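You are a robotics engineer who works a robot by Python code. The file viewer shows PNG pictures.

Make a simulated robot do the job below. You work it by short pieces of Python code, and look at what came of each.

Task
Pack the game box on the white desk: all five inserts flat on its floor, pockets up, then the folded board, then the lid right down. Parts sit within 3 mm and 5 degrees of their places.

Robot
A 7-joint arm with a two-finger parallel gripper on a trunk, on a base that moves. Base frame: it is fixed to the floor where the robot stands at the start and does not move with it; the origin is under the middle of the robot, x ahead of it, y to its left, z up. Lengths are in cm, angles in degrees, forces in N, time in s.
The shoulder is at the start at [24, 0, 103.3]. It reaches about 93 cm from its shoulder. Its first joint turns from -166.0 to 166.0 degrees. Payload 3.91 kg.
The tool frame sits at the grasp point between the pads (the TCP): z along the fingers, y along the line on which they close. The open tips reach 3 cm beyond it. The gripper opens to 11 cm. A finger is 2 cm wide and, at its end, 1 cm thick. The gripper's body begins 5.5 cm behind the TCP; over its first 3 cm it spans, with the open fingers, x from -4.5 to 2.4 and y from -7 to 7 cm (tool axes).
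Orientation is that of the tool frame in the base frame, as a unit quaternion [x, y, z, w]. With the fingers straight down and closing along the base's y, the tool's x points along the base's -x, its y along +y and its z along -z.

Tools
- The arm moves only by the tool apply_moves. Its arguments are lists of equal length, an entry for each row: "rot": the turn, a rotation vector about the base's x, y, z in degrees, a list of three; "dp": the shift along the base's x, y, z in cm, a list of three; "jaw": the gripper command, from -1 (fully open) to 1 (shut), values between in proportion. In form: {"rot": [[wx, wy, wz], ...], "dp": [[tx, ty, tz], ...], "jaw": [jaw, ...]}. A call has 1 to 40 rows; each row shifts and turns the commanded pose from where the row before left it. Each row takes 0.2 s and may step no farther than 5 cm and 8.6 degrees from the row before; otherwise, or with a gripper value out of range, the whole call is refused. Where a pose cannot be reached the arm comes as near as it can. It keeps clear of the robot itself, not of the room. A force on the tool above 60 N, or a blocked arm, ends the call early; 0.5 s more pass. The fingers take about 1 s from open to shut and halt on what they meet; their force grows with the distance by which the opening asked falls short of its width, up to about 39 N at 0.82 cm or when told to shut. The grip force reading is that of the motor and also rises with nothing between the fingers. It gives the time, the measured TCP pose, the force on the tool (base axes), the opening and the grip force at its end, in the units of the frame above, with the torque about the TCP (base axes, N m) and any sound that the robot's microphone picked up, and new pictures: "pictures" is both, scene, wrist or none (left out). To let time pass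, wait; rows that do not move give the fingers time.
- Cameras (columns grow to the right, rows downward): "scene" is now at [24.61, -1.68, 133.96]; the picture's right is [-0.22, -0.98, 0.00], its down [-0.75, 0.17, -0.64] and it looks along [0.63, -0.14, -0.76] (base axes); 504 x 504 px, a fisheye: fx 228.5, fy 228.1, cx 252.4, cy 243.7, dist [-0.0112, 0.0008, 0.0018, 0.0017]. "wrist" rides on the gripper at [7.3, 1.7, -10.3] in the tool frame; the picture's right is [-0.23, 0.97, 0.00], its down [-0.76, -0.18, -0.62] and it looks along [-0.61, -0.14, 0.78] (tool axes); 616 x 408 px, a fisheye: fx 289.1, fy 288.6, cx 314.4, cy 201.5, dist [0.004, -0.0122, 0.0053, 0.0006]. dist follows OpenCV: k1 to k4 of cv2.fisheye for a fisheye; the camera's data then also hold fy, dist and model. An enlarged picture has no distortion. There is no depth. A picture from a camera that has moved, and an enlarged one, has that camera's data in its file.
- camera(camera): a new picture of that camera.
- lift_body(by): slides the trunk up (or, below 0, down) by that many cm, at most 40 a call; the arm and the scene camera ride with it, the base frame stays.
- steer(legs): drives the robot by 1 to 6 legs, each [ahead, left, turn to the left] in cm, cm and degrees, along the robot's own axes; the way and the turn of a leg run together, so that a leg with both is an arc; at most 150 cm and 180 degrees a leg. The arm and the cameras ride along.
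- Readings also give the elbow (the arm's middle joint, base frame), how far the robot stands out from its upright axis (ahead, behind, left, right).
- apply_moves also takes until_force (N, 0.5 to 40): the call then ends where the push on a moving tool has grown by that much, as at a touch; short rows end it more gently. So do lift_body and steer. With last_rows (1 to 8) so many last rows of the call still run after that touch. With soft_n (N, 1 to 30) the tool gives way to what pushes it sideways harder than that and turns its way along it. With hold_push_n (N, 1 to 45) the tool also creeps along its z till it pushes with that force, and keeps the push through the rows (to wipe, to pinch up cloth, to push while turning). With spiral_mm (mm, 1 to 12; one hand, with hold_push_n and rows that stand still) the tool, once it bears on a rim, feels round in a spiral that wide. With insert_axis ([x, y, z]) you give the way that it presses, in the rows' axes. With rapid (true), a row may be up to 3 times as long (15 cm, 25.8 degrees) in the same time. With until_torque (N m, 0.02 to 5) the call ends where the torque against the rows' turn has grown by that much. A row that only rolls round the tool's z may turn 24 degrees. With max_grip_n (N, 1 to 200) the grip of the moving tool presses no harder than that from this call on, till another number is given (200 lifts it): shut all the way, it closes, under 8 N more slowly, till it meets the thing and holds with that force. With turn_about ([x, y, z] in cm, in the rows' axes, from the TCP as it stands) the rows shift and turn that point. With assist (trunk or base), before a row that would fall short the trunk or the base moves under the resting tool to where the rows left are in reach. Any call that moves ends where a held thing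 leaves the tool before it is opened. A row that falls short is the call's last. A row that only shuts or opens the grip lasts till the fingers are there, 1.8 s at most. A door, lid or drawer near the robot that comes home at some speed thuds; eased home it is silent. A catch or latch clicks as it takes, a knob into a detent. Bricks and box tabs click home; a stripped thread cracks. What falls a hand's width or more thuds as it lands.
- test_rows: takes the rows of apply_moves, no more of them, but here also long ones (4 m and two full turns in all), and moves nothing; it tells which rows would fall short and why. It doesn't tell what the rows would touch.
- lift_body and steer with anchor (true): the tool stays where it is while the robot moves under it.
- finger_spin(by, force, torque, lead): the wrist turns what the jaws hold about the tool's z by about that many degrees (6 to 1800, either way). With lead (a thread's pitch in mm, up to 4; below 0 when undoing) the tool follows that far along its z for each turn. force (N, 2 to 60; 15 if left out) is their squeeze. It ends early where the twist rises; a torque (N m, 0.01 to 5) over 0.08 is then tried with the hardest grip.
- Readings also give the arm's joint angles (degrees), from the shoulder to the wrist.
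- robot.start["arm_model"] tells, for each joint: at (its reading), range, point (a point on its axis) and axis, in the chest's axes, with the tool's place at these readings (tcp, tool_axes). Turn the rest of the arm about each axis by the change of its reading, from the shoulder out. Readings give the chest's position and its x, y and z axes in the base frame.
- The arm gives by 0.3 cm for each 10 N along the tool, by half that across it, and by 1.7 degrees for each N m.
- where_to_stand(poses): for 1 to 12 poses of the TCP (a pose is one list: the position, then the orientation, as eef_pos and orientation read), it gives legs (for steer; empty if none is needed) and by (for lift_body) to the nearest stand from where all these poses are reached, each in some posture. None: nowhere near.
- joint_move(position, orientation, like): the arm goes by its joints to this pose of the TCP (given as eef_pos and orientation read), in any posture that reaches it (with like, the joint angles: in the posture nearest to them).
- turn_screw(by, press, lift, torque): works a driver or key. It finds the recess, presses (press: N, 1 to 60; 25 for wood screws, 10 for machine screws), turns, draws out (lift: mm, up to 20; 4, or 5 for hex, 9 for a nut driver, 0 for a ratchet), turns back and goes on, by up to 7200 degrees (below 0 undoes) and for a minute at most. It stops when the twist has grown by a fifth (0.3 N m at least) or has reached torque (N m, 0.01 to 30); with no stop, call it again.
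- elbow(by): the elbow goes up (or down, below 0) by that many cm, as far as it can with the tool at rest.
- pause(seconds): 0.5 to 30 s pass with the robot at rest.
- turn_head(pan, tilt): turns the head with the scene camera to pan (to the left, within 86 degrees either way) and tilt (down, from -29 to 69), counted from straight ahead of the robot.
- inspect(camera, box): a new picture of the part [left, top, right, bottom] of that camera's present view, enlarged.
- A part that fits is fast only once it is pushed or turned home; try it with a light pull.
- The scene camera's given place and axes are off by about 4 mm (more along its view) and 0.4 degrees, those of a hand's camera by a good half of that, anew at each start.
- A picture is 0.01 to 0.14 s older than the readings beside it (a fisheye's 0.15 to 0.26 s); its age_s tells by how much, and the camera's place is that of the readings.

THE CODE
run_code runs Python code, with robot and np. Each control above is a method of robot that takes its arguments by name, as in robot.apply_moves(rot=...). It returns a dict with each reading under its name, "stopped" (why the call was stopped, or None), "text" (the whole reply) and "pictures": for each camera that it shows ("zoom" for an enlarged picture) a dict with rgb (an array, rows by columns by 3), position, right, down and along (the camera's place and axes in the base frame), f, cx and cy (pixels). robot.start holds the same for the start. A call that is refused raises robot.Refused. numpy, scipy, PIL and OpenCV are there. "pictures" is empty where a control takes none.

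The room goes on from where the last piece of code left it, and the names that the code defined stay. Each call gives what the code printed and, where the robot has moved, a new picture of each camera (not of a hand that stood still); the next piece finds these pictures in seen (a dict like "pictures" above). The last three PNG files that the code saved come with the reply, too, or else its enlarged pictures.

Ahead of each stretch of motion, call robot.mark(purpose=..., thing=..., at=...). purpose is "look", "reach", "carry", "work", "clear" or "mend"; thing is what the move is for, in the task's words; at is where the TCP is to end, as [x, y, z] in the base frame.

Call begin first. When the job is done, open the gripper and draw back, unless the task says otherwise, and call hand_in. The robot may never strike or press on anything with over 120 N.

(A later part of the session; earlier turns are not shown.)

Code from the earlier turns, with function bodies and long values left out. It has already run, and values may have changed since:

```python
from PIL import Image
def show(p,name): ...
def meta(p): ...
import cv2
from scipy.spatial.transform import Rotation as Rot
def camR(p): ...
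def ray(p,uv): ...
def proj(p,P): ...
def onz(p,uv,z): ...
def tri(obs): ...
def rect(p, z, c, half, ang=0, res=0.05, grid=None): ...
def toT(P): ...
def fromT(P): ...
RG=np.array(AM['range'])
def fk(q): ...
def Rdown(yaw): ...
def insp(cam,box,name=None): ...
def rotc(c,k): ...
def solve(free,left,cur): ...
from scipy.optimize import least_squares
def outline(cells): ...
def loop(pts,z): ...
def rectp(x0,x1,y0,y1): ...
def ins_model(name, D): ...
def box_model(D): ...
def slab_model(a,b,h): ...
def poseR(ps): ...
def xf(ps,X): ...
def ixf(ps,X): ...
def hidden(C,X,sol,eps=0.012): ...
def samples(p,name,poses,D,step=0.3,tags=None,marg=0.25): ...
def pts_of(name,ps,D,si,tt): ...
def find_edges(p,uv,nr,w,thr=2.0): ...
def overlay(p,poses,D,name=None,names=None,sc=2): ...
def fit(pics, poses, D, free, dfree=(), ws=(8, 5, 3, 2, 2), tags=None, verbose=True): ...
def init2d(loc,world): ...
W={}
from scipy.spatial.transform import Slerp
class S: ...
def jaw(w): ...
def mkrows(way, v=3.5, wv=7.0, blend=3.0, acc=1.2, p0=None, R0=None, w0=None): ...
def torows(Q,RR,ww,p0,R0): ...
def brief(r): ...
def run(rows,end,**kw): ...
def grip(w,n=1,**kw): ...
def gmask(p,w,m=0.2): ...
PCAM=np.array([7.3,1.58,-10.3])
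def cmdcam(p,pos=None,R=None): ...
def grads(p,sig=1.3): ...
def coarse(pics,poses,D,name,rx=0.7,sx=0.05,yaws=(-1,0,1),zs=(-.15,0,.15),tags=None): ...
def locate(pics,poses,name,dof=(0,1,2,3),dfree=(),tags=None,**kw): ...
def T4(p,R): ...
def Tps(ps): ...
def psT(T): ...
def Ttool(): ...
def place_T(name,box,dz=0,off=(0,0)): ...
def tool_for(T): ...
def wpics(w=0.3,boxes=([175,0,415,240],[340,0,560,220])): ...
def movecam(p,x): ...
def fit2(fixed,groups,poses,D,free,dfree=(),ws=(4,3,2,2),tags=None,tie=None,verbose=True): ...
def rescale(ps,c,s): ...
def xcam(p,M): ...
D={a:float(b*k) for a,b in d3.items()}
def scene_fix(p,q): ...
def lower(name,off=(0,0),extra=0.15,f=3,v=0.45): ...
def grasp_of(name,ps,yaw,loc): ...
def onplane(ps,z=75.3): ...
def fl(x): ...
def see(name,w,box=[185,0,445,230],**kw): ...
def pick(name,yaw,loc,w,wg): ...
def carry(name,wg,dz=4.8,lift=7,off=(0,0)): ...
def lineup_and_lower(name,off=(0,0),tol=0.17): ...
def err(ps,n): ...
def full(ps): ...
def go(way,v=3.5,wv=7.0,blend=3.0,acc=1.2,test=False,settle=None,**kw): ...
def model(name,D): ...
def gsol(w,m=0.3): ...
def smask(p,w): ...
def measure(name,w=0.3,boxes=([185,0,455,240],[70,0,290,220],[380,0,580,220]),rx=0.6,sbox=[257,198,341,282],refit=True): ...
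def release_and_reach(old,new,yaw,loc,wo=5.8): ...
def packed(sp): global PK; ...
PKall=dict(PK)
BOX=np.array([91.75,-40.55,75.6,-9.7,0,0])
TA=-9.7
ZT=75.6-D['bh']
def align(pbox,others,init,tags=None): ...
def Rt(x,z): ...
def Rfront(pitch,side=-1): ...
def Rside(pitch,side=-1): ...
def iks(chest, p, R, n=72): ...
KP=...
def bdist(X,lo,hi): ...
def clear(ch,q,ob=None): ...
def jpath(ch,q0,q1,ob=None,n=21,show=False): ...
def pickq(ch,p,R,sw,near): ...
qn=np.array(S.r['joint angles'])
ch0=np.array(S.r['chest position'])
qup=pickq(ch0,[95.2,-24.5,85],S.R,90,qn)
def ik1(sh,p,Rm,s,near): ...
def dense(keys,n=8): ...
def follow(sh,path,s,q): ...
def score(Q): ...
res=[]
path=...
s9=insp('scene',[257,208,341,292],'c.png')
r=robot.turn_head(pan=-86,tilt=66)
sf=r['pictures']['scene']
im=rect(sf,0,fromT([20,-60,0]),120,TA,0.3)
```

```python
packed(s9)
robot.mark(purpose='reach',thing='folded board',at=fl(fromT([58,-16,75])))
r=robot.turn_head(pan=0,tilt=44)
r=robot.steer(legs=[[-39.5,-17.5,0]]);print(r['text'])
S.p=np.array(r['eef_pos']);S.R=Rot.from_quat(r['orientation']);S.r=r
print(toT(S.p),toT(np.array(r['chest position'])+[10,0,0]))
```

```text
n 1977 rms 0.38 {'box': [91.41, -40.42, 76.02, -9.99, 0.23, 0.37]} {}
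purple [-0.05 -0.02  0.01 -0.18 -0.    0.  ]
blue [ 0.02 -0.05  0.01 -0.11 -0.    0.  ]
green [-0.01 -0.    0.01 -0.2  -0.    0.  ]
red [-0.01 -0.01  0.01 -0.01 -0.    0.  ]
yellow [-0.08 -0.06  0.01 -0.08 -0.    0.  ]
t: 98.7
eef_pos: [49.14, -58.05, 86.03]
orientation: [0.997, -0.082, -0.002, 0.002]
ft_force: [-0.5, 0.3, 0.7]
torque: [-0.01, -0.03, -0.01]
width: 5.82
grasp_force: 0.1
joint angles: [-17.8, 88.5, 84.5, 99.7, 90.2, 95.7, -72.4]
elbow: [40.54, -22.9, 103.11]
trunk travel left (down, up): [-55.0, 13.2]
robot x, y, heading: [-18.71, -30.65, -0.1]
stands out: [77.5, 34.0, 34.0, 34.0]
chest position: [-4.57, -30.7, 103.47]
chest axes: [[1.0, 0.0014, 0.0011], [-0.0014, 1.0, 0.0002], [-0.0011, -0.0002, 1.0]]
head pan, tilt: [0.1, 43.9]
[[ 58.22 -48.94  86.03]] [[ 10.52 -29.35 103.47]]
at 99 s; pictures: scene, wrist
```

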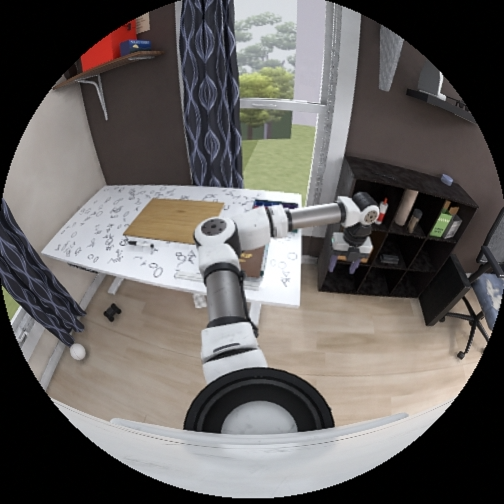

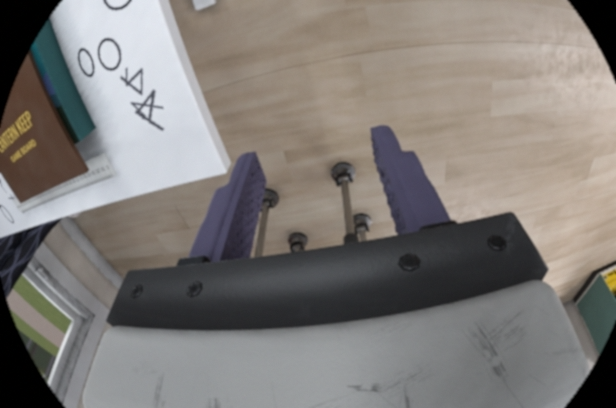

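```python
ch=np.array(S.r['chest position']);qn=np.array(S.r['joint angles'])
for tp in ([53,-16,79],[52,-16,77]):
  for sw in (90,100,110):
    q=ik1(ch+[10,0,0],fromT(tp),Rfront(5,1).as_matrix(),sw,np.array([-110,60,130,130,50,-30,0.]));print(q.round(0),jpath(ch,qn,q,show=sw==100))
```

```text
[-94.  75. 129. 134.  48. -42. -17.] ((6.9, 'wrist', 'desk'), (2.1, 'hand', 'lid'), 6.3, 78.5)
     ((24.2, 'elbow', 'lid'), (14.8, 'hand', 'desk'), array([ 58.32, -48.87,  85.89]), array([ 44.07, -15.84, 102.86]))
     ((20.2, 'wrist', 'desk'), (11.1, 'hand', 'desk'), array([ 57.67, -47.2 ,  82.34]), array([ 41.75, -11.23, 101.31]))
     ((16.0, 'wrist', 'desk'), (8.9, 'hand', 'desk'), array([ 56.82, -45.79,  79.9 ]), array([38.75, -7.03, 99.76]))
     ((12.9, 'wrist', 'desk'), (7.4, 'hand', 'desk'), array([ 56.16, -44.45,  78.58]), array([35.13, -3.36, 98.22]))
     ((9.9, 'wrist', 'lid'), (5.3, 'hand', 'desk'), array([ 55.92, -42.85,  78.24]), array([31.  , -0.31, 96.69]))
     ((7.6, 'wrist', 'lid'), (4.0, 'hand', 'desk'), array([ 56.15, -40.61,  78.61]), array([26.47,  2.04, 95.18]))
     ((7.1, 'wrist', 'lid'), (3.5, 'hand', 'desk'), array([ 56.67, -37.42,  79.33]), array([21.65,  3.65, 93.68]))
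     ((6.8, 'wrist', 'desk'), (3.2, 'hand', 'desk'), array([ 57.09, -33.13,  80.03]), array([16.68,  4.47, 92.21]))
     ((7.3, 'wrist', 'desk'), (2.9, 'hand', 'desk'), array([ 56.92, -27.85,  80.34]), array([11.7 ,  4.5 , 90.77]))
     ((8.6, 'wrist', 'desk'), (2.4, 'hand', 'lid'), array([ 55.67, -21.94,  80.03]), array([ 6.83,  3.75, 89.36]))
     ((10.7, 'wrist', 'desk'), (3.8, 'hand', 'lid'), array([ 53.01, -15.99,  78.98]), array([ 2.2 ,  2.26, 87.98]))
[-100.   68.  127.  134.   44.  -35.   -6.] ((6.8, 'wrist', 'desk'), (2.4, 'hand', 'lid'), 6.5, 78.2)
[-106.   61.  126.  134.   37.  -29.    7.] ((6.7, 'wrist', 'desk'), (2.7, 'hand', 'lid'), 6.8, 78.1)
[-96.  74. 132. 133.  53. -41. -19.] ((5.4, 'wrist', 'desk'), (0.7, 'hand', 'desk'), 7.0, 76.9)
     ((24.2, 'elbow', 'lid'), (14.8, 'hand', 'desk'), array([ 58.32, -48.87,  85.89]), array([ 44.07, -15.84, 102.86]))
     ((19.8, 'wrist', 'desk'), (10.6, 'hand', 'desk'), array([ 57.88, -46.81,  82.  ]), array([ 41.69, -11.12, 101.22]))
     ((15.3, 'wrist', 'desk'), (7.8, 'hand', 'desk'), array([ 57.14, -45.04,  79.16]), array([38.58, -6.85, 99.59]))
     ((12.0, 'wrist', 'desk'), (6.2, 'hand', 'desk'), array([ 56.45, -43.4 ,  77.39]), array([34.83, -3.13, 97.96]))
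     ((8.5, 'wrist', 'lid'), (4.0, 'hand', 'desk'), array([ 56.07, -41.61,  76.59]), array([30.55, -0.08, 96.35]))
     ((6.2, 'wrist', 'lid'), (2.4, 'hand', 'desk'), array([ 56.07, -39.32,  76.57]), array([25.86,  2.23, 94.76]))
     ((5.6, 'wrist', 'desk'), (1.5, 'hand', 'desk'), array([ 56.31, -36.24,  77.  ]), array([20.89,  3.75, 93.19]))
     ((5.4, 'wrist', 'desk'), (1.0, 'hand', 'desk'), array([ 56.46, -32.18,  77.54]), array([15.78,  4.43, 91.64]))
     ((6.3, 'wrist', 'desk'), (0.8, 'hand', 'desk'), array([ 56.07, -27.21,  77.87]), array([10.69,  4.27, 90.13]))
     ((8.1, 'wrist', 'desk'), (1.8, 'hand', 'lid'), array([ 54.69, -21.64,  77.73]), array([ 5.75,  3.3 , 88.66]))
     ((10.7, 'wrist', 'desk'), (2.9, 'hand', 'desk'), array([ 52.01, -15.99,  76.98]), array([ 1.11,  1.57, 87.22]))
[-102.   67.  130.  133.   50.  -34.  -10.] ((5.3, 'wrist', 'desk'), (0.8, 'hand', 'desk'), 7.1, 76.5)
[-109.   60.  129.  133.   43.  -27.    3.] ((5.2, 'wrist', 'desk'), (0.7, 'hand', 'desk'), 7.3, 76.3)
at 99 s; pictures: none, as the robot has not moved
```

```python
best=[]
for u in (49,51,53):
  for z in (79,81,83):
    for pt in (3,10):
        q=ik1(ch+[10,0,0],fromT([u,-16,z]),Rfront(pt,1).as_matrix(),92,np.array([-110,60,130,130,50,-30,0.]));j=jpath(ch,qn,q);mg=np.minimum(q-RG[:,0],RG[:,1]-q).min()
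        if mg>6: best.append((j[1][0],u,z,pt,mg.round(1),q,j))
best.sort(key=lambda x:-x[0])
for b in best[:5]: print(b)
c,u,z,pt,mg,q,j=best[0]
def jmove(p,R,q):
    r=robot.joint_move(position=fl(p),orientation=[float(x) for x in R.as_quat()],like=[float(x) for x in q]);S.p=np.array(fl(p));S.R=R;S.r=r
    if r['stopped']: S.p=np.array(r['eef_pos']);S.R=Rot.from_quat(r['orientation'])
    brief(r);return r
if c>4: r=jmove(fromT([u,-16,z]),Rfront(pt,1),q)
```

```text
(6.2, 53, 83, 10, np.float64(6.6), array([-95.43,  77.75, 121.01, 140.43,  27.14, -40.72,  -2.28]), ((11.2, 'wrist', 'lid'), (6.2, 'hand', 'lid'), 4.7, 81.9))
(5.8, 51, 83, 3, np.float64(6.4), array([-99.6 ,  76.28, 126.8 , 140.61,  45.87, -39.98, -13.15]), ((9.4, 'wrist', 'lid'), (5.8, 'hand', 'desk'), 6.0, 79.6))
(5.8, 53, 83, 3, np.float64(8.7), array([-95.71,  76.09, 124.69, 138.26,  43.61, -41.14, -13.1 ]), ((9.3, 'wrist', 'lid'), (5.8, 'hand', 'lid'), 5.5, 80.2))
(5.2, 51, 81, 10, np.float64(6.2), array([-99.09,  76.59, 125.84, 140.81,  33.58, -39.18,  -4.19]), ((9.9, 'wrist', 'lid'), (5.2, 'hand', 'lid'), 5.4, 80.4))
(4.4, 53, 81, 10, np.float64(8.6), array([-95.23,  76.4 , 123.77, 138.43,  31.63, -40.27,  -4.5 ]), ((9.8, 'wrist', 'lid'), (4.4, 'hand', 'lid'), 5.1, 80.9))
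t 102.7 stop: None | pos [49.7, -24.5, 83.04] err [0.15 0.2  0.04] rot err [ 0.02  0.07 -0.03] 
   F [0.5, 0.6, -0.1] M [0.0, -0.04, 0.01] w 5.82 gf 0.2 q [-96.2, 76.7, 120.9, 140.5, 26.4, -40.1, -0.5] elbow [4.8, 3.89, 93.29] {}
at 103 s; pictures: scene, wrist
```

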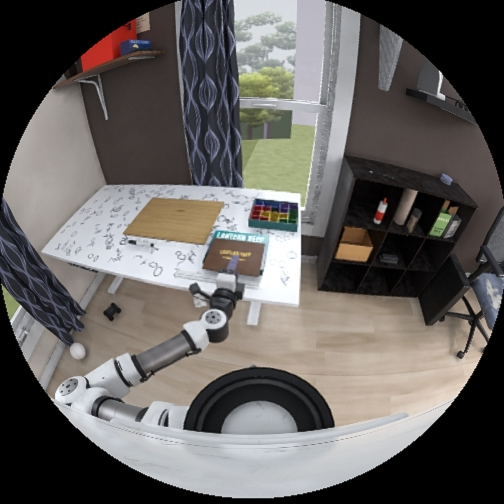

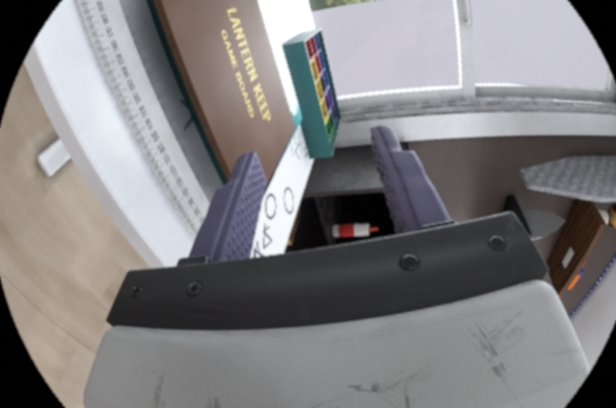

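```python
wb0=gmask(cmdcam(insp('wrist',[130,0,350,220])),5.8);wb1=gmask(cmdcam(insp('wrist',[20,40,240,260],'c.png')),5.8);wbf=cmdcam(seen['wrist'])
sb=insp('scene',[195,222,279,306]);sb2=insp('scene',[232,175,316,259])
ps={'lid':W['lid'],'board':W['board'],'box':BOX}
overlay(wb0,ps,D,'a.png')
q=locate([smask(sb,5.8),sb2],ps,'box',rx=2,sx=.08,zs=(0,),dof=(0,1,3))
M=Tps(BOX)@np.linalg.inv(Tps(q['box']));sbx=xcam(sb,M)
im=overlay(sbx,ps,D)
for u in proj(sbx,np.vstack([S.p+S.R.apply([[1,2.9,3],[-1,2.9,3],[2.4,7,-5.5],[-2.4,7,-5.5]]),fromT([[52.7,v,ZT] for v in range(-30,10,3)])])): cv2.circle(im,(int(u[0]*2),int(u[1]*2)),3,(0,255,0),-1)
Image.fromarray(im).save('b.png')
```

```text
n 1988 rms 0.93 {'box': [90.17, -40.67, 75.6, -9.41, 0.0, 0.0]} {}
at 103 s; pictures: c.png, a.png, b.png
```

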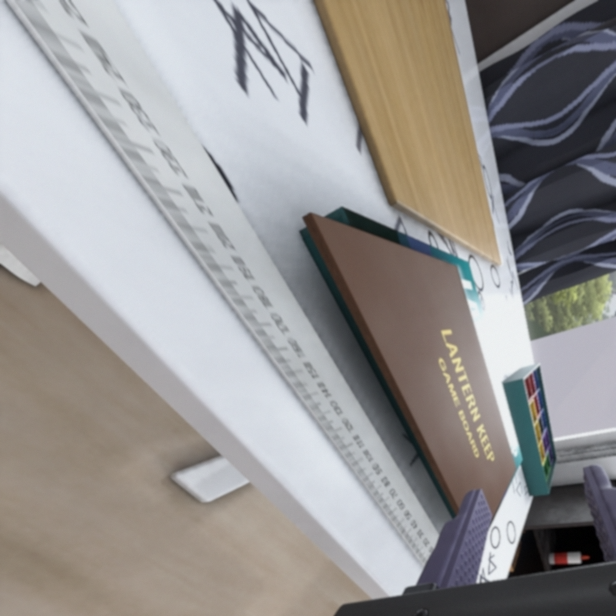

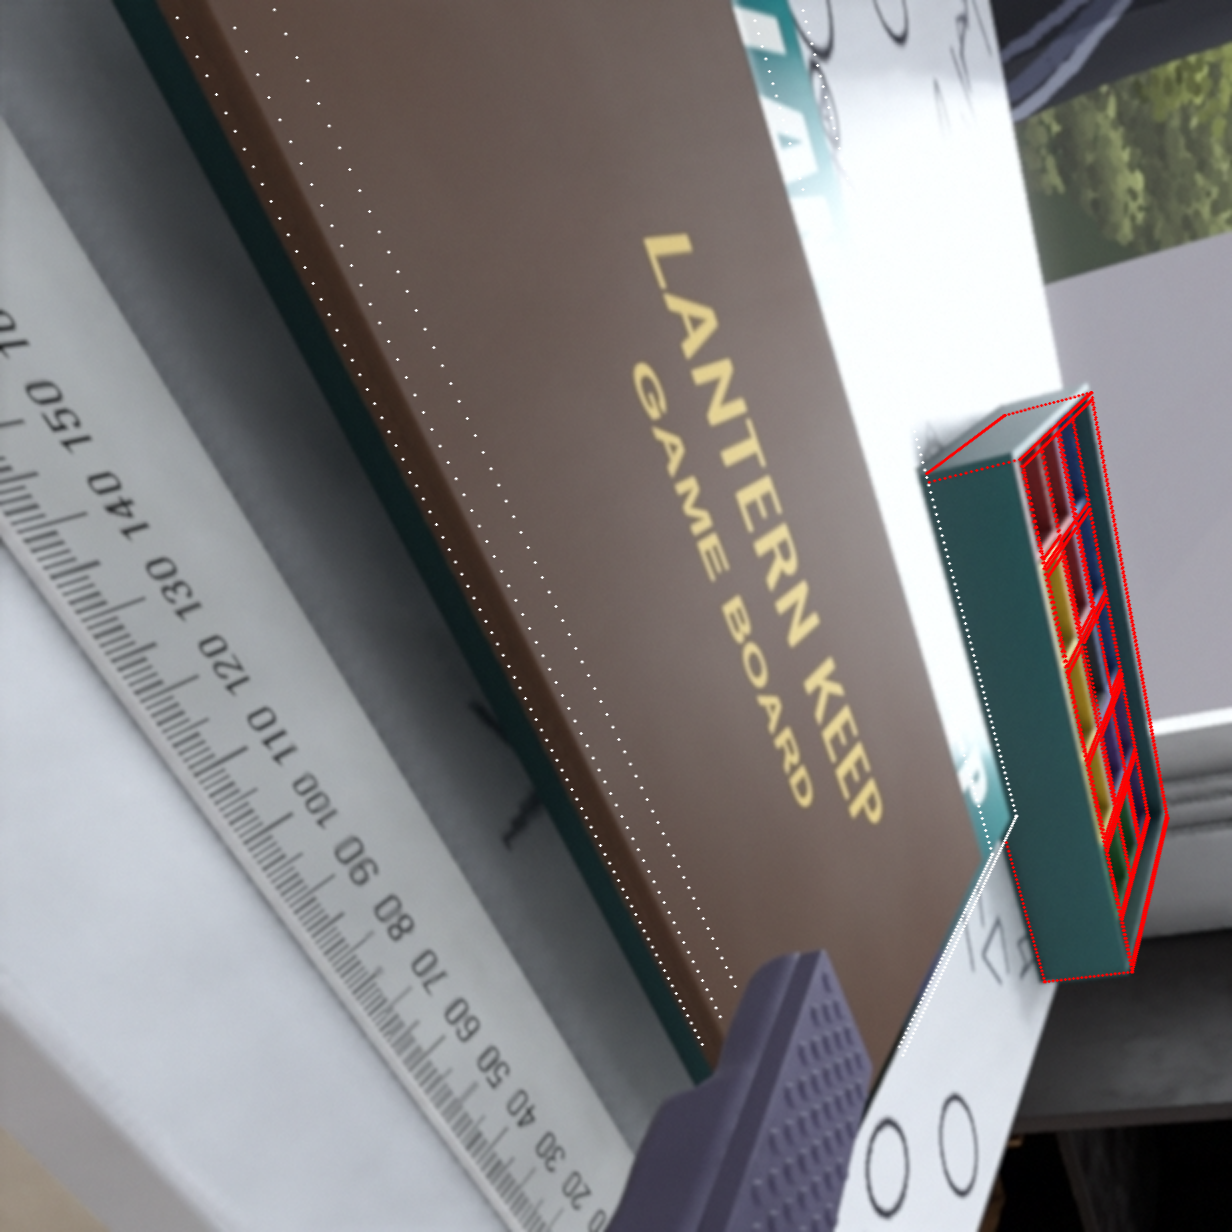

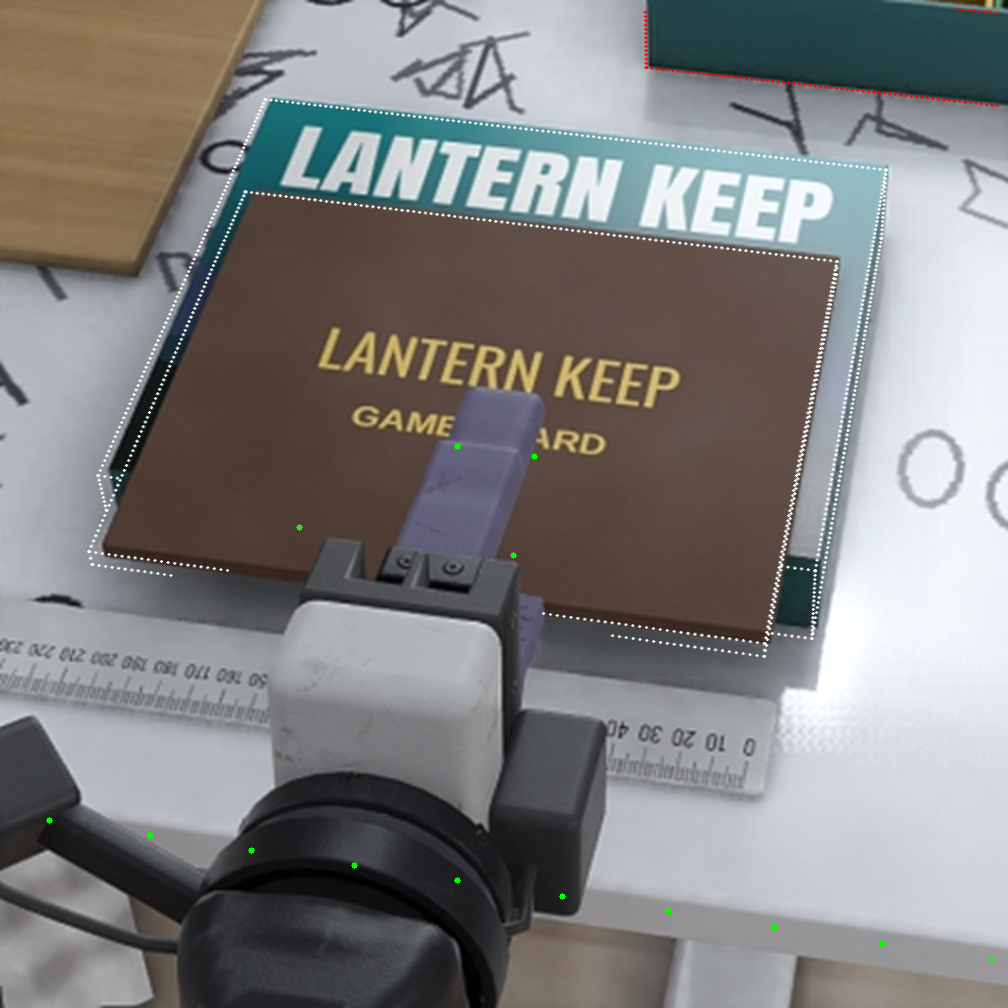

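```python
def cor(n,a,b,c=0,ps=None):
    h={'board':('ou','ov','oh'),'lid':('lu','lv','lh'),'box':('bu','bv','bh')}[n]
    return xf((ps or PS)[n],np.array([a*D[h[0]],b*D[h[1]],-c*D[h[2]]]))
PS={'lid':W['lid'],'board':W['board'],'box':BOX}
def pnp(obs,prior=(1,1,1,1,1,1)):
    f=lambda x: np.concatenate([proj(movecam(p,x),X)[0]-uv for p,X,uv in obs]+[x*np.array(prior)])
    s=least_squares(f,np.zeros(6));print('pnp',s.x,np.abs(s.fun[:-6]).max());return s.x
x=pnp([(wb1,cor('board',-1,1),(311,213)),(wb1,cor('board',1,1),(458,263)),(wb1,cor('lid',-1,1),(341,207)),(wb0,cor('box',-1,1),(506,229)),(wb0,cor('box',-1,-1),(566,486)),(wb0,cor('box',-1,-1,1),(521,491)),(wb0,cor('box',1,1),(543,193)),(wb0,cor('board',1,-1),(491,430))])
gw=[movecam(wb0,x),movecam(wb1,x)]
x2=pnp([(sb,cor('board',-1,1),(52,272)),(sb,cor('board',1,1),(125,97)),(sb,cor('board',1,-1),(420,129)),(sb,cor('board',-1,-1),(385,316)),(sb,cor('lid',1,1),(134,50)),(sb,cor('lid',1,-1),(445,83)),(sb,cor('box',-1,1,1),(324,33))])
gs=[movecam(sb,x2),movecam(sb2,x2)]
q,d,gl=fit2([],[gw,gs],PS,D,{'lid':[0,1,3],'board':[0,1,2,3],'box':[]},ws=(6,4,3,2,2),tags=['top','bot','vert','in'])
print(toT(q['lid'][:3]),toT(q['board'][:3]))
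print('wrist cam shift',toT(gl[0][0]['position']-wb0['position']),toT(np.degrees(Rot.from_matrix(camR(gl[0][0])@camR(wb0).T).as_rotvec())))
print('scene cam shift',toT(gl[1][0]['position']-sb['position']),toT(np.degrees(Rot.from_matrix(camR(gl[1][0])@camR(sb).T).as_rotvec())))
print('desk edge (wrist)',toT(onz(gl[0][1],[(0,192),(200,410),(365,590)],ZT)),'(scene)',toT(onz(gl[1][0],[(295,446),(500,472)],ZT)))
overlay(gl[0][0],q,D,'a.png');overlay(gl[0][1],q,D,'b.png');overlay(gl[1][0],q,D,'c.png')
```

```text
pnp [ 0.9  -0.16  0.16  0.22  0.14 -0.38] 3.2107555030883645
pnp [ 0.63  0.87  0.12  0.17 -0.33 -0.61] 1.5179072121153467
n 3498 rms 0.57 {'lid': [68.72, -24.56, 74.5, -9.73, 0.0, 0.0], 'board': [64.29, -23.85, 75.15, -9.75, 0.0, 0.0], 'box': [91.75, -40.55, 75.6, -9.7, 0.0, 0.0]} {}
[[ 71.88 -12.62  74.5 ]] [[ 67.39 -12.67  75.15]]
wrist cam shift [[ 0.99 -0.    0.05]] [[-0.18 -0.   -0.39]]
scene cam shift [[0.42 0.8  0.05]] [[ 0.1  -0.36 -0.42]]
desk edge (wrist) [[ 52.68  -2.54  71.26]
 [ 52.4   -8.05  71.26]
 [ 51.84 -18.91  71.26]] (scene) [[ 52.48 -18.67  71.26]
 [ 52.7  -30.18  71.26]]
at 103 s; pictures: a.png, b.png, c.png
```

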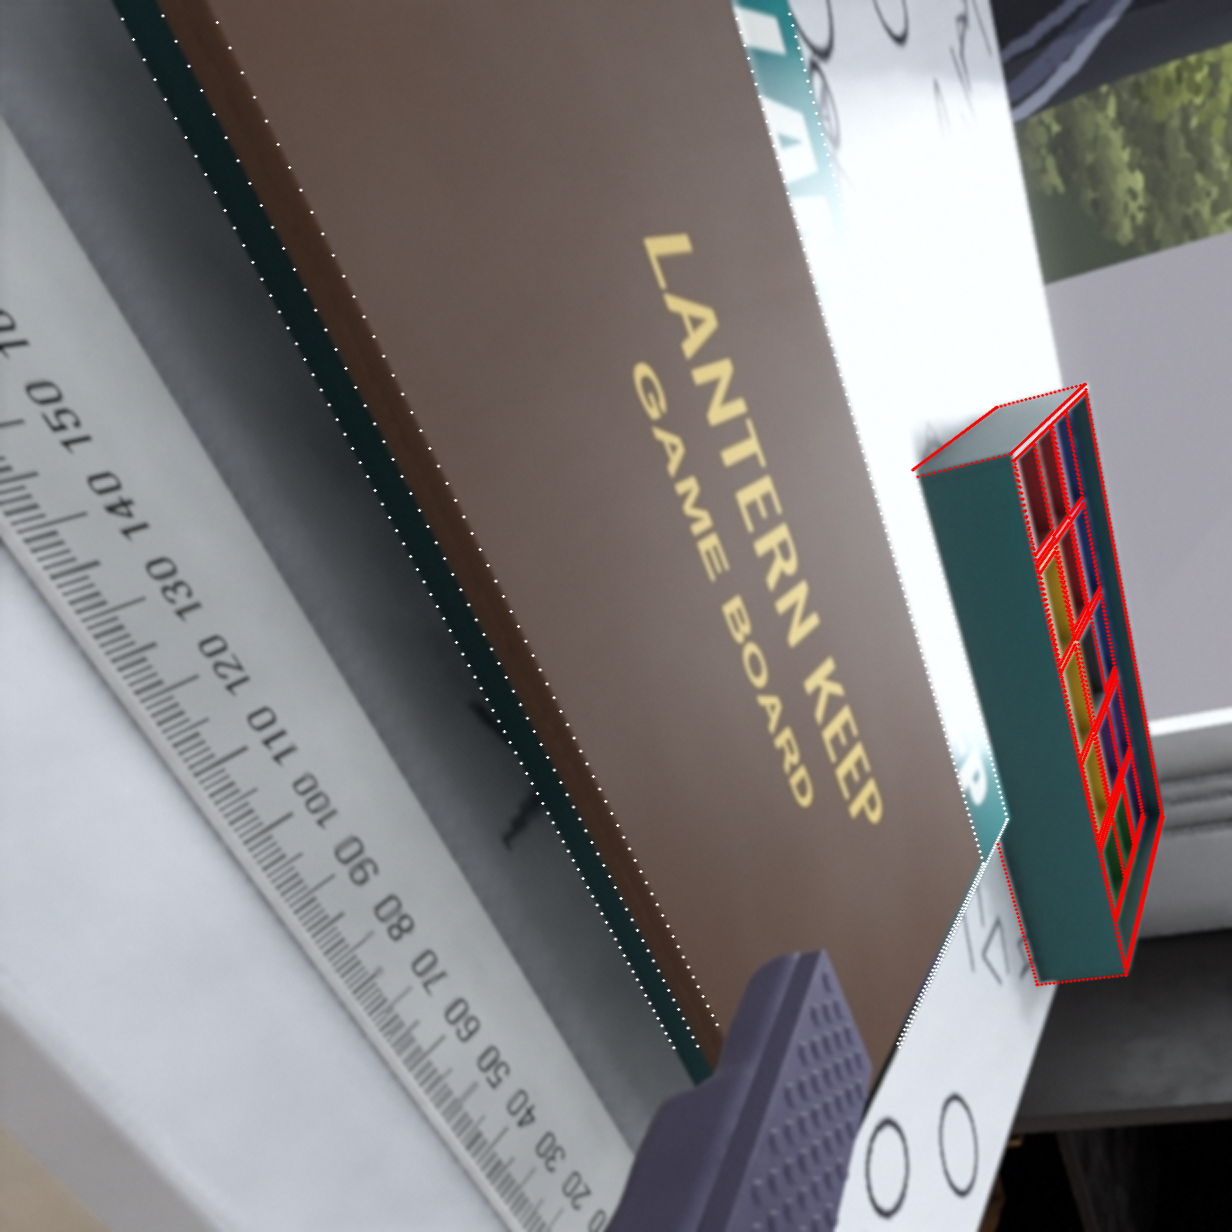

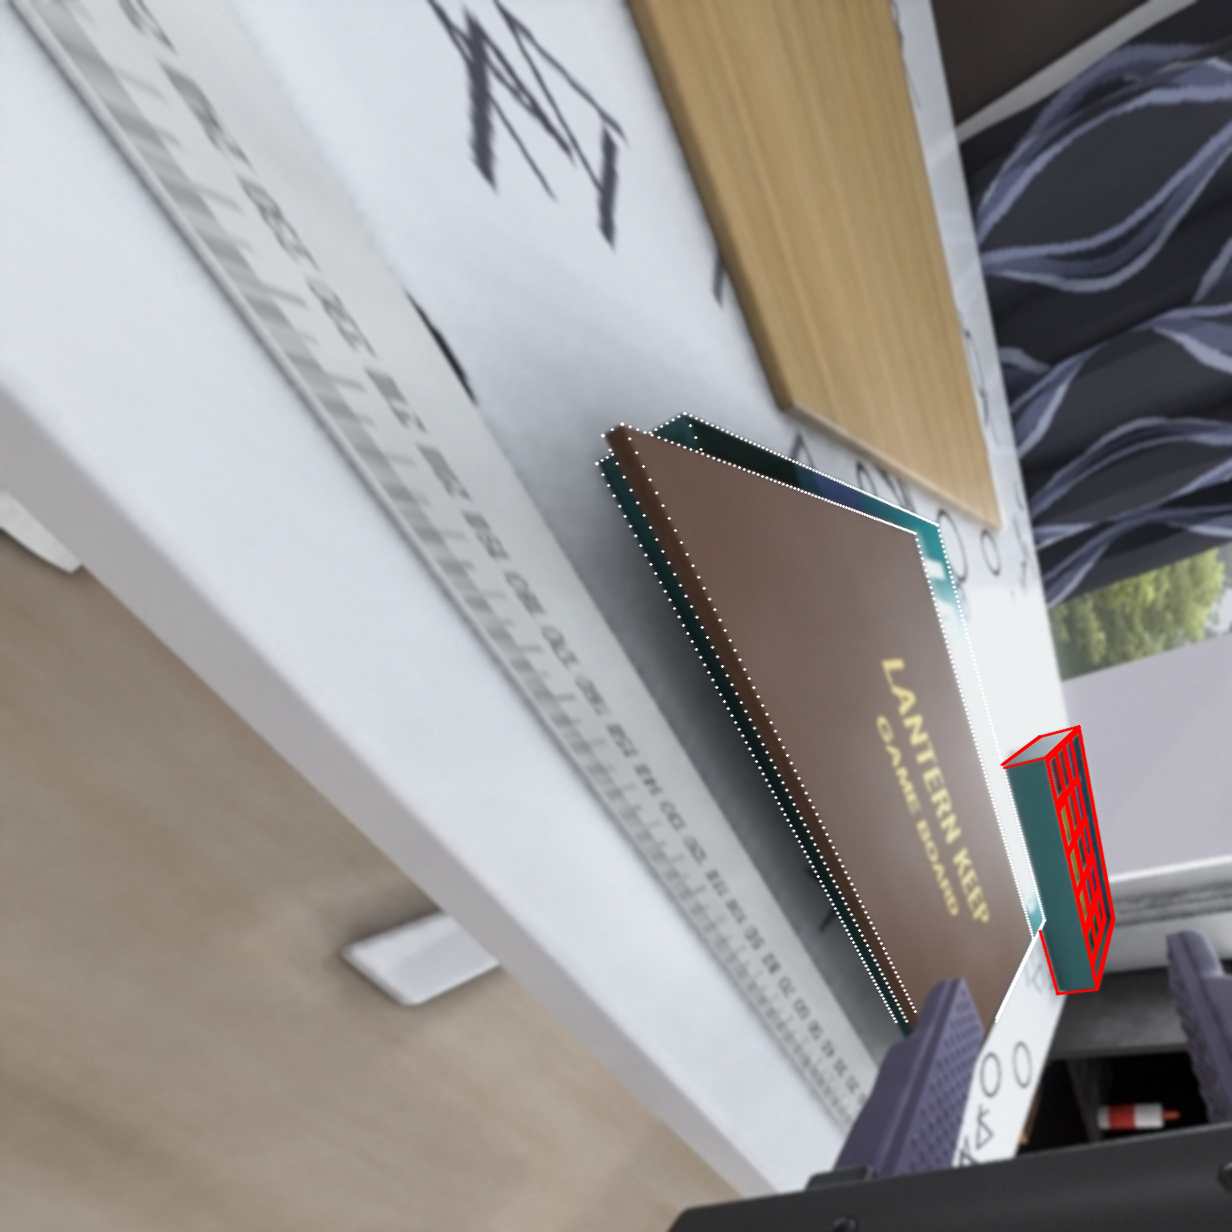

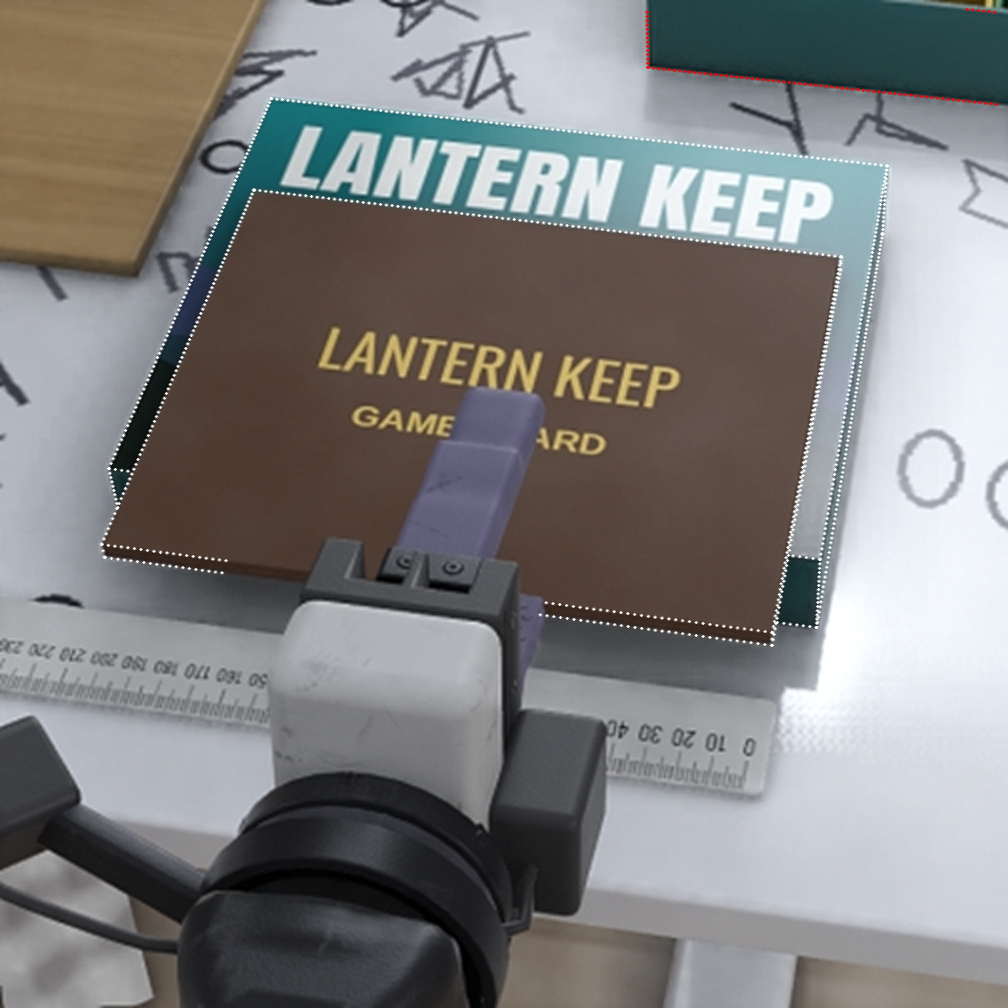

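```python
PS=dict(q);S.off=np.array([0.99,0,0.05]);SM1=scene_fix(sb,gl[1][0])
YC=Rot.from_euler('z',0.3,degrees=True)
def edge_pose(u,z,v,th,w,a=2.5):
    t=np.radians(th);return np.array([u+w/2*np.sin(t)+(a-3)*np.cos(t),v,z+w/2*np.cos(t)-(a-3)*np.sin(t)])
def C(p): return fromT(np.array(p,float)-S.off)
def RF(th): return YC*Rfront(th,1)
vb=toT(PS['board'][:3])[0];uE=vb[0]-D['ou'];uF=vb[0]+D['ou'];zB=74.52;vg=vb[1]-3.0
pin=edge_pose(uE,zB-0.3,vg,20,3.0);ppre=pin+[-4.3,0,0.2]
E=lambda ph:(uF-2*D['ou']*np.cos(np.radians(ph)),zB+2*D['ou']*np.sin(np.radians(ph)))
pg=edge_pose(*E(11),vg,11,0.6);print(ppre,pin,pg)
way=[(C(ppre),RF(20),3.0)]
go(way+[(C(pin),RF(20),3.0),(C(pg),RF(11),0),(C([62,vg,83]),RF(8),0),(C([86,-27.5,83]),RF(14),0),(C([86,-27.5,77]),RF(22),0)],test=True)
r=go(way,v=2,wv=4,acc=0.8)
def reg(boxes,w,free,tags=['top','bot','vert','in'],extra=None,rx=.6):
    wp=[gmask(cmdcam(insp('wrist',b),S.p+fromT(S.off),YC.inv()*S.R),w) for b in boxes]
    ps=dict(PS);q,d,gl=fit2([],[wp],ps,D,free,ws=(16,12,8,5,3,2),tags=tags)
    dR=Rot.from_matrix(camR(gl[0][0])@camR(wp[0]).T);tw=gl[0][0]['position']-(dR*wp[0]['tool'][1]).apply(PCAM)
    print('TCP in the room',toT(tw),'offset',toT(tw-S.p),'turn',toT(np.degrees(dR.as_rotvec())))
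    for p,n in zip(gl[0],'abc'): overlay(p,q,D,n+'.png')
    S.wp=gl[0];return toT(tw-S.p)[0],q
o,q=reg([[170,0,400,230],[200,0,360,110]],3.0,{'board':[],'lid':[],'box':[]})
```

```text
[ 55.17 -15.67  76.  ] [ 59.47 -15.67  75.8 ] [ 59.28 -15.67  77.95]
20 every row is in reach
t 104.5 stop: None | pos [50.66, -24.5, 76.0] err [-0.1   0.08  0.05] rot err [-0.18 -0.23 -0.12] 
   F [0.0, -0.6, 0.3] M [0.01, -0.01, 0.01] w 3.02 gf 0.0 q [-90.5, 77.2, 124.8, 134.1, 20.4, -40.8, 0.9] elbow [8.2, 3.98, 93.45] {"joints allow a turn about the tool's z of": [220.0, -130.0]}
n 927 rms 0.64 {'board': [64.29, -23.85, 75.15, -9.75, 0.0, 0.0], 'lid': [68.72, -24.56, 74.5, -9.73, 0.0, 0.0], 'box': [91.75, -40.55, 75.6, -9.7, 0.0, 0.0]} {}
TCP in the room [[ 54.91 -15.71  76.15]] offset [[ 0.74 -0.03  0.2 ]] turn [[-0.42 -0.28 -0.12]]
at 105 s; pictures: scene, wrist, a.png, b.png
```

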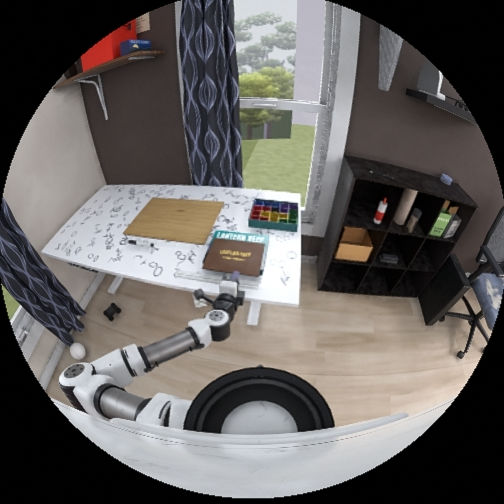

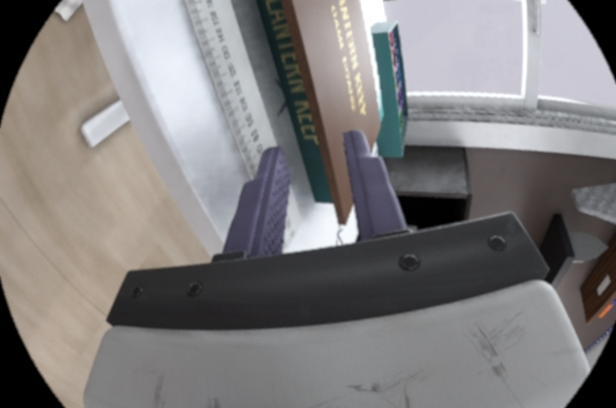

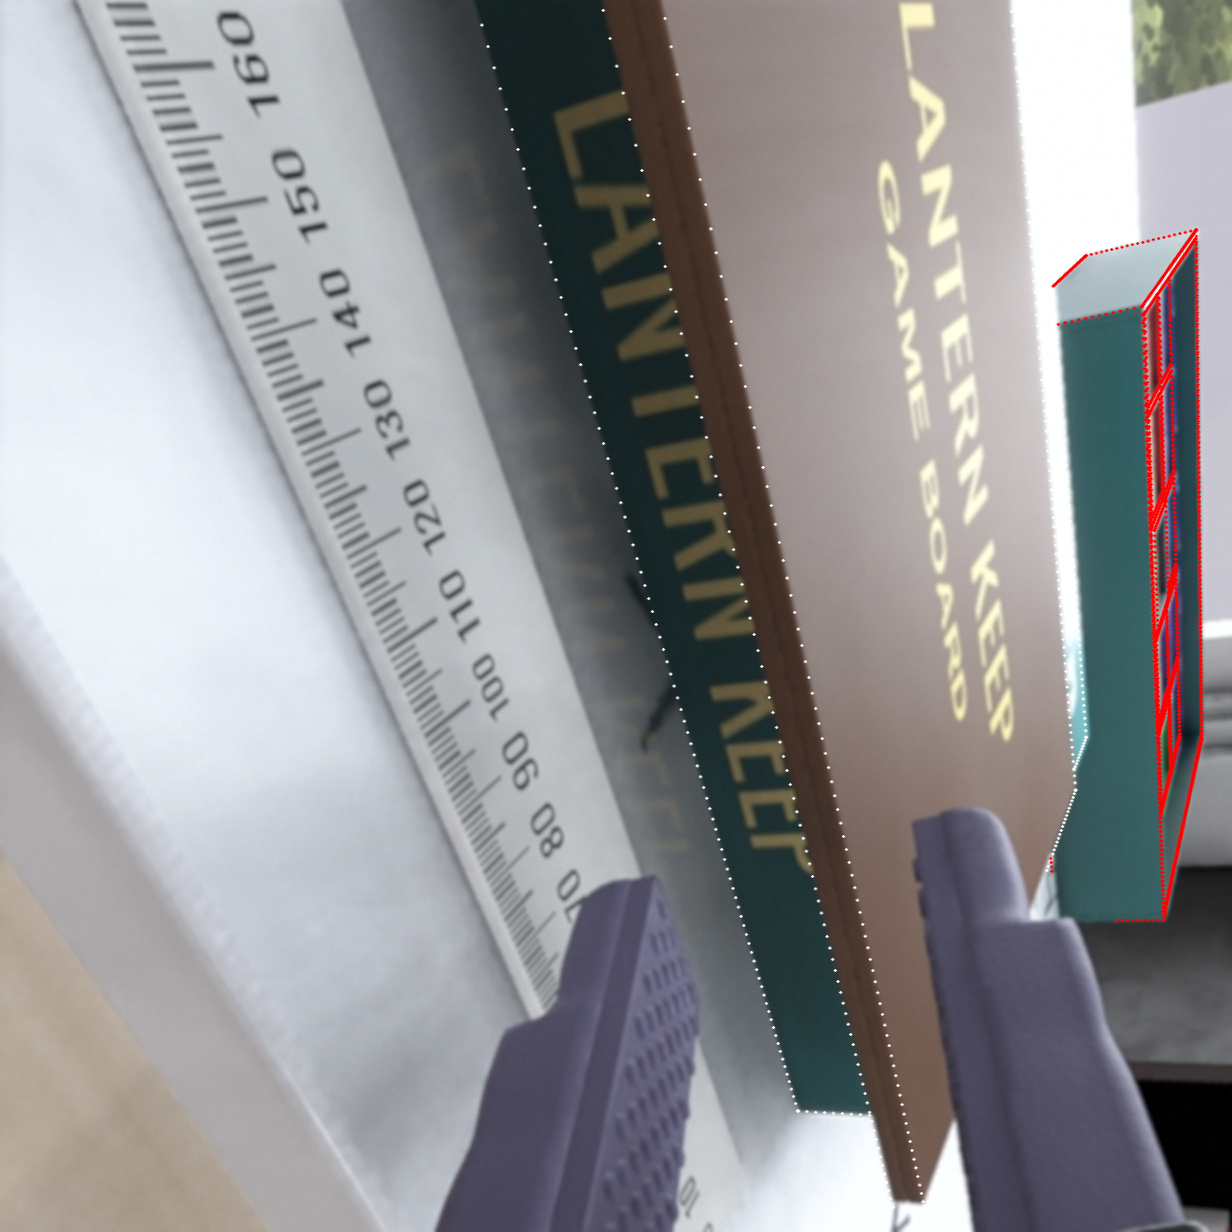

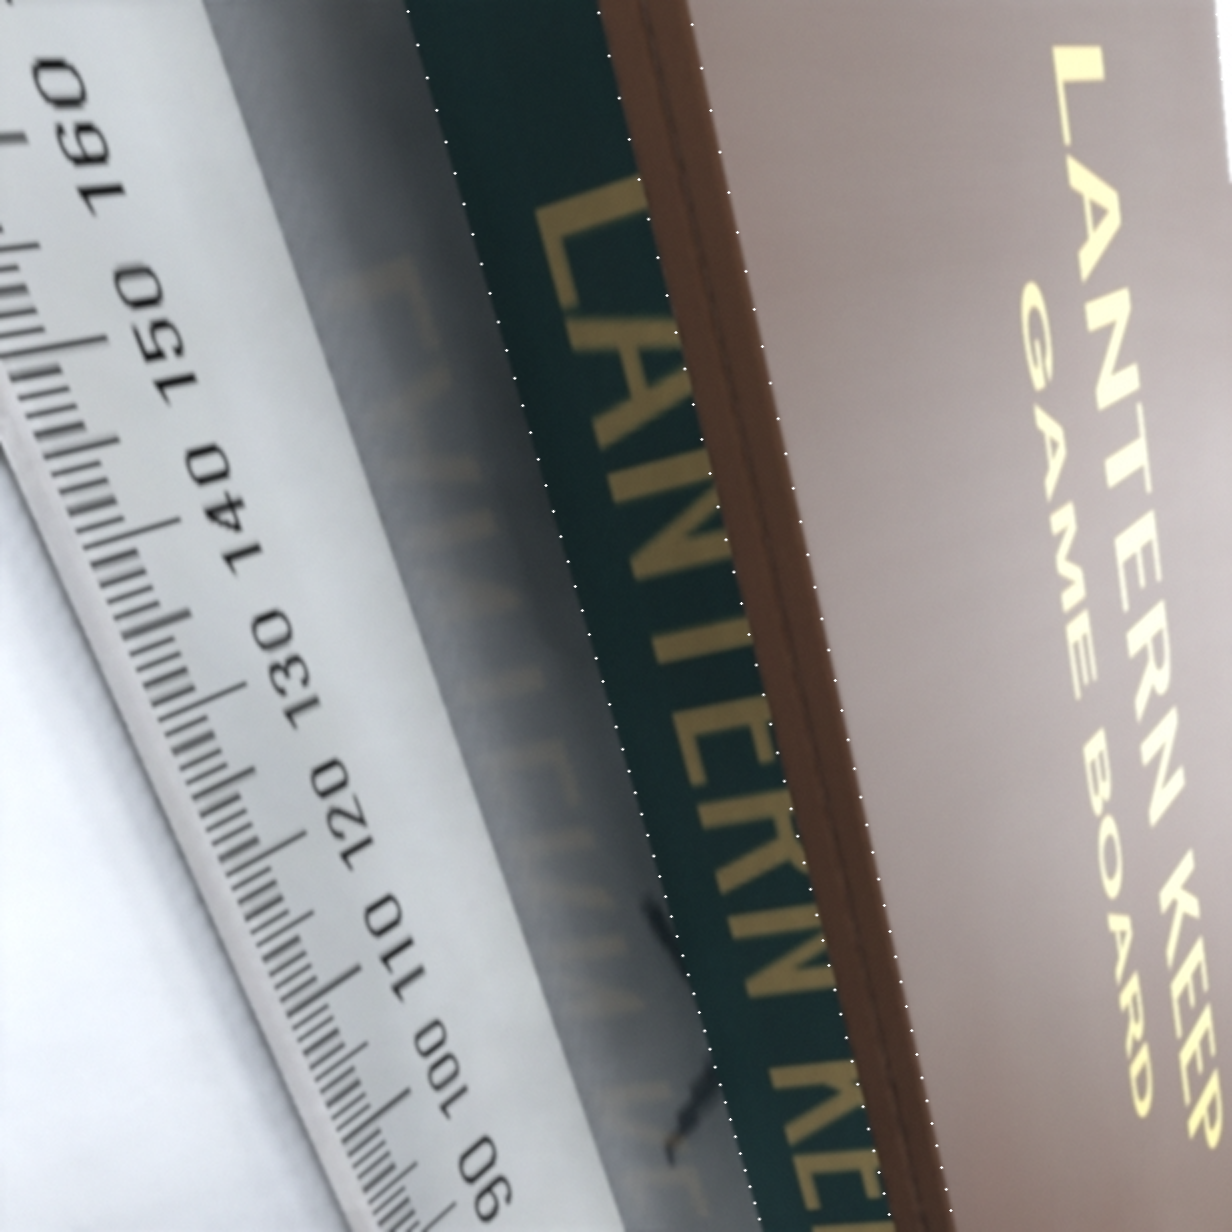

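```python
S.off=np.array([0.74,0,0.2])
r=go([(C(pin+[-2.5,0,0]),RF(20),3.0),(C(pin),RF(20),3.0)],v=0.5,acc=0.5,blend=0.5,until_force=4)
if not r['stopped']:
    way=[(C(edge_pose(*E(ph),vg,th,w)),RF(th),w) for ph,th,w in ((1.5,19.5,2.9),(5.5,16,2.2),(9.5,11.5,1.6))]
    r=go(way,v=0.6,wv=2.2,acc=0.35,blend=0.4,until_force=6)
    if not r['stopped']: r=grip(0,max_grip_n=200)
wq=insp('wrist',[200,0,430,230],'a.png');sq=insp('scene',[195,215,279,299],'b.png')
```

```text
t 107.0 stop: None | pos [55.21, -25.3, 75.58] err [-0.04  0.04 -0.02] rot err [-0.18 -0.23 -0.12] 
   F [-0.4, 0.3, 0.5] M [-0.02, -0.02, -0.02] w 3.02 gf 0.0 q [-82.7, 76.9, 121.0, 127.6, 17.2, -41.2, -0.6] elbow [12.97, 3.09, 93.48] {"joints allow a turn about the tool's z of": [220.0, -280.0]}
t 108.9 stop: None | pos [55.17, -25.29, 77.87] err [0.08 0.03 0.04] rot err [-0.03 -0.1   0.06] 
   F [0.3, 0.6, -1.4] M [0.02, 0.02, -0.01] w 1.65 gf 0.2 q [-87.3, 71.0, 120.3, 128.3, 28.1, -39.0, -1.7] elbow [10.19, 2.64, 90.0] {"joints allow a turn about the tool's z of": [220.0, -280.0]}
t 109.7 stop: None | pos [55.17, -25.28, 77.88] err [0.08 0.04 0.05] rot err [ 0.02 -0.15 -0.  ] 
   F [-0.9, 0.0, 0.8] M [0.02, -0.09, 0.04] w 0.52 gf 39.4 q [-87.4, 70.8, 120.3, 128.2, 28.3, -38.9, -1.7] elbow [10.1, 2.66, 89.71] {'mean force': [0.16, 0.42, -0.58], "joints allow a turn about the tool's z of": [220.0, -280.0]}
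at 110 s; pictures: scene, wrist, a.png, b.png
```

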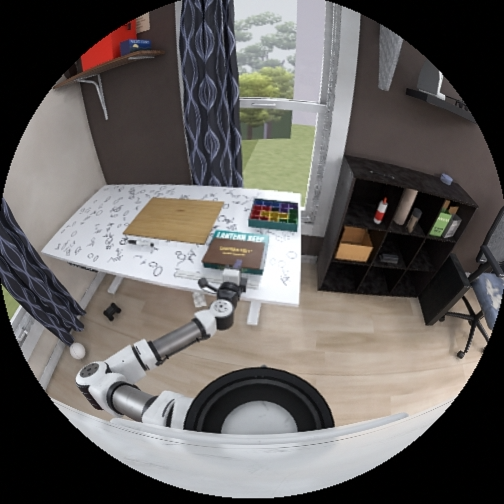

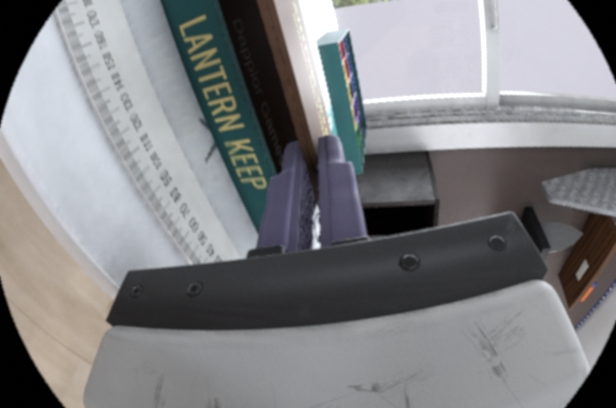

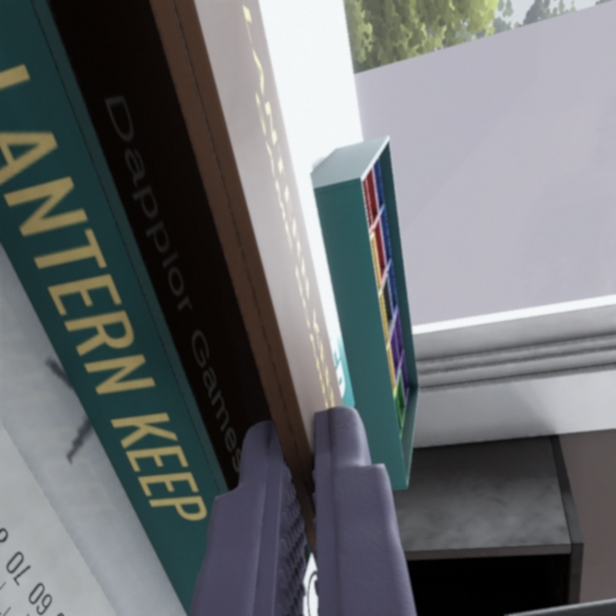

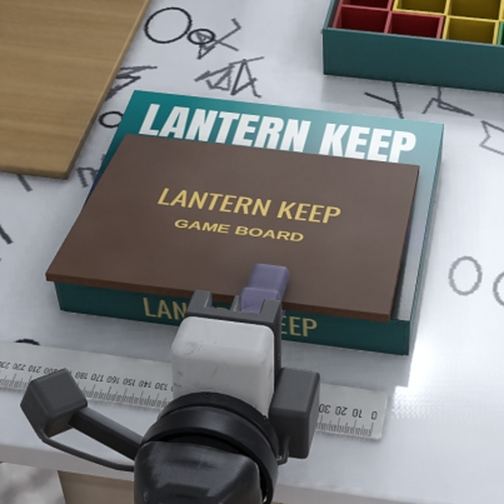

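```python
def Tworld(): return T4(S.p+fromT(S.off),(S.dR*S.R).as_matrix())
S.dR=YC.inv()
def both(name,w,wboxes,sboxes,free=None,held=True,ws=(10,8,5,3,2,2),SMx=None,static=('lid','box')):
    T=Tworld();Rw=Rot.from_matrix(T[:3,:3])
    wp=[gmask(cmdcam(insp('wrist',b),T[:3,3],Rw),w) for b in wboxes]
    keep=S.p,S.R;S.p,S.R=T[:3,3],Rw
    try: sp=[smask(xcam(insp('scene',b),SM1 if SMx is None else SMx),w) for b in sboxes]
    finally: S.p,S.R=keep
    ps=dict(PS)
    if held: ps[name]=psT(T@S.hold)
    fr={n:[] for n in static if n in ps};fr[name]=range(6) if free is None else free
    S.raw=(wp,sp,ps)
    q,d,gl=fit2([],[wp,sp],ps,D,fr,ws=ws,tags=['top','bot','vert','in'])
    dR=Rot.from_matrix(camR(gl[0][0])@camR(wp[0]).T);tw=gl[0][0]['position']-(dR*Rw).apply(PCAM)
    print('TCP in the room',toT(tw),'offset',toT(tw-S.p),'turn',toT(np.degrees((dR*S.dR).as_rotvec())))
    print(name,'in box frame',psT(np.linalg.inv(Tps(q['box']))@Tps(q[name])))
    hold=np.linalg.inv(T4(tw,(dR*Rw).as_matrix()))@Tps(q[name]);print('in tool',hold[:3,3],np.degrees(Rot.from_matrix(hold[:3,:3]@S.hold[:3,:3].T).as_rotvec()))
    overlay(gl[0][0],q,D,'a.png');overlay(gl[1][0],q,D,'b.png');S.gl=gl
    S.new=dict(off=toT(tw-S.p)[0],dR=dR*S.dR,hold=hold);return q
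def accept(): S.off,S.dR,S.hold=S.new['off'],S.new['dR'],S.new['hold']
# board axes in the tool: u -> z, v -> x, up -> y
S.hold=T4([3.0,0.3,0.5+D['ou']],np.array([[0,1,0],[0,0,1],[1,0,0.]]))
q=both('board',0.55,[[200,0,430,230]],[[195,215,279,299],[232,175,316,259]])
```

```text
n 2365 rms 0.59 {'lid': [68.72, -24.56, 74.5, -9.73, 0.0, 0.0], 'box': [91.75, -40.55, 75.6, -9.7, 0.0, 0.0], 'board': [64.91, -23.92, 76.56, -9.5, 10.88, -0.15]} {}
TCP in the room [[ 59.49 -15.78  77.97]] offset [[ 0.91 -0.11  0.14]] turn [[-0.33 -0.22 -0.41]]
board in box frame [-29.26  11.87   0.96   0.2   10.88  -0.15]
in tool [3.17 0.3  8.62] [-0.4   0.37  0.12]
at 110 s; pictures: a.png, b.png
```

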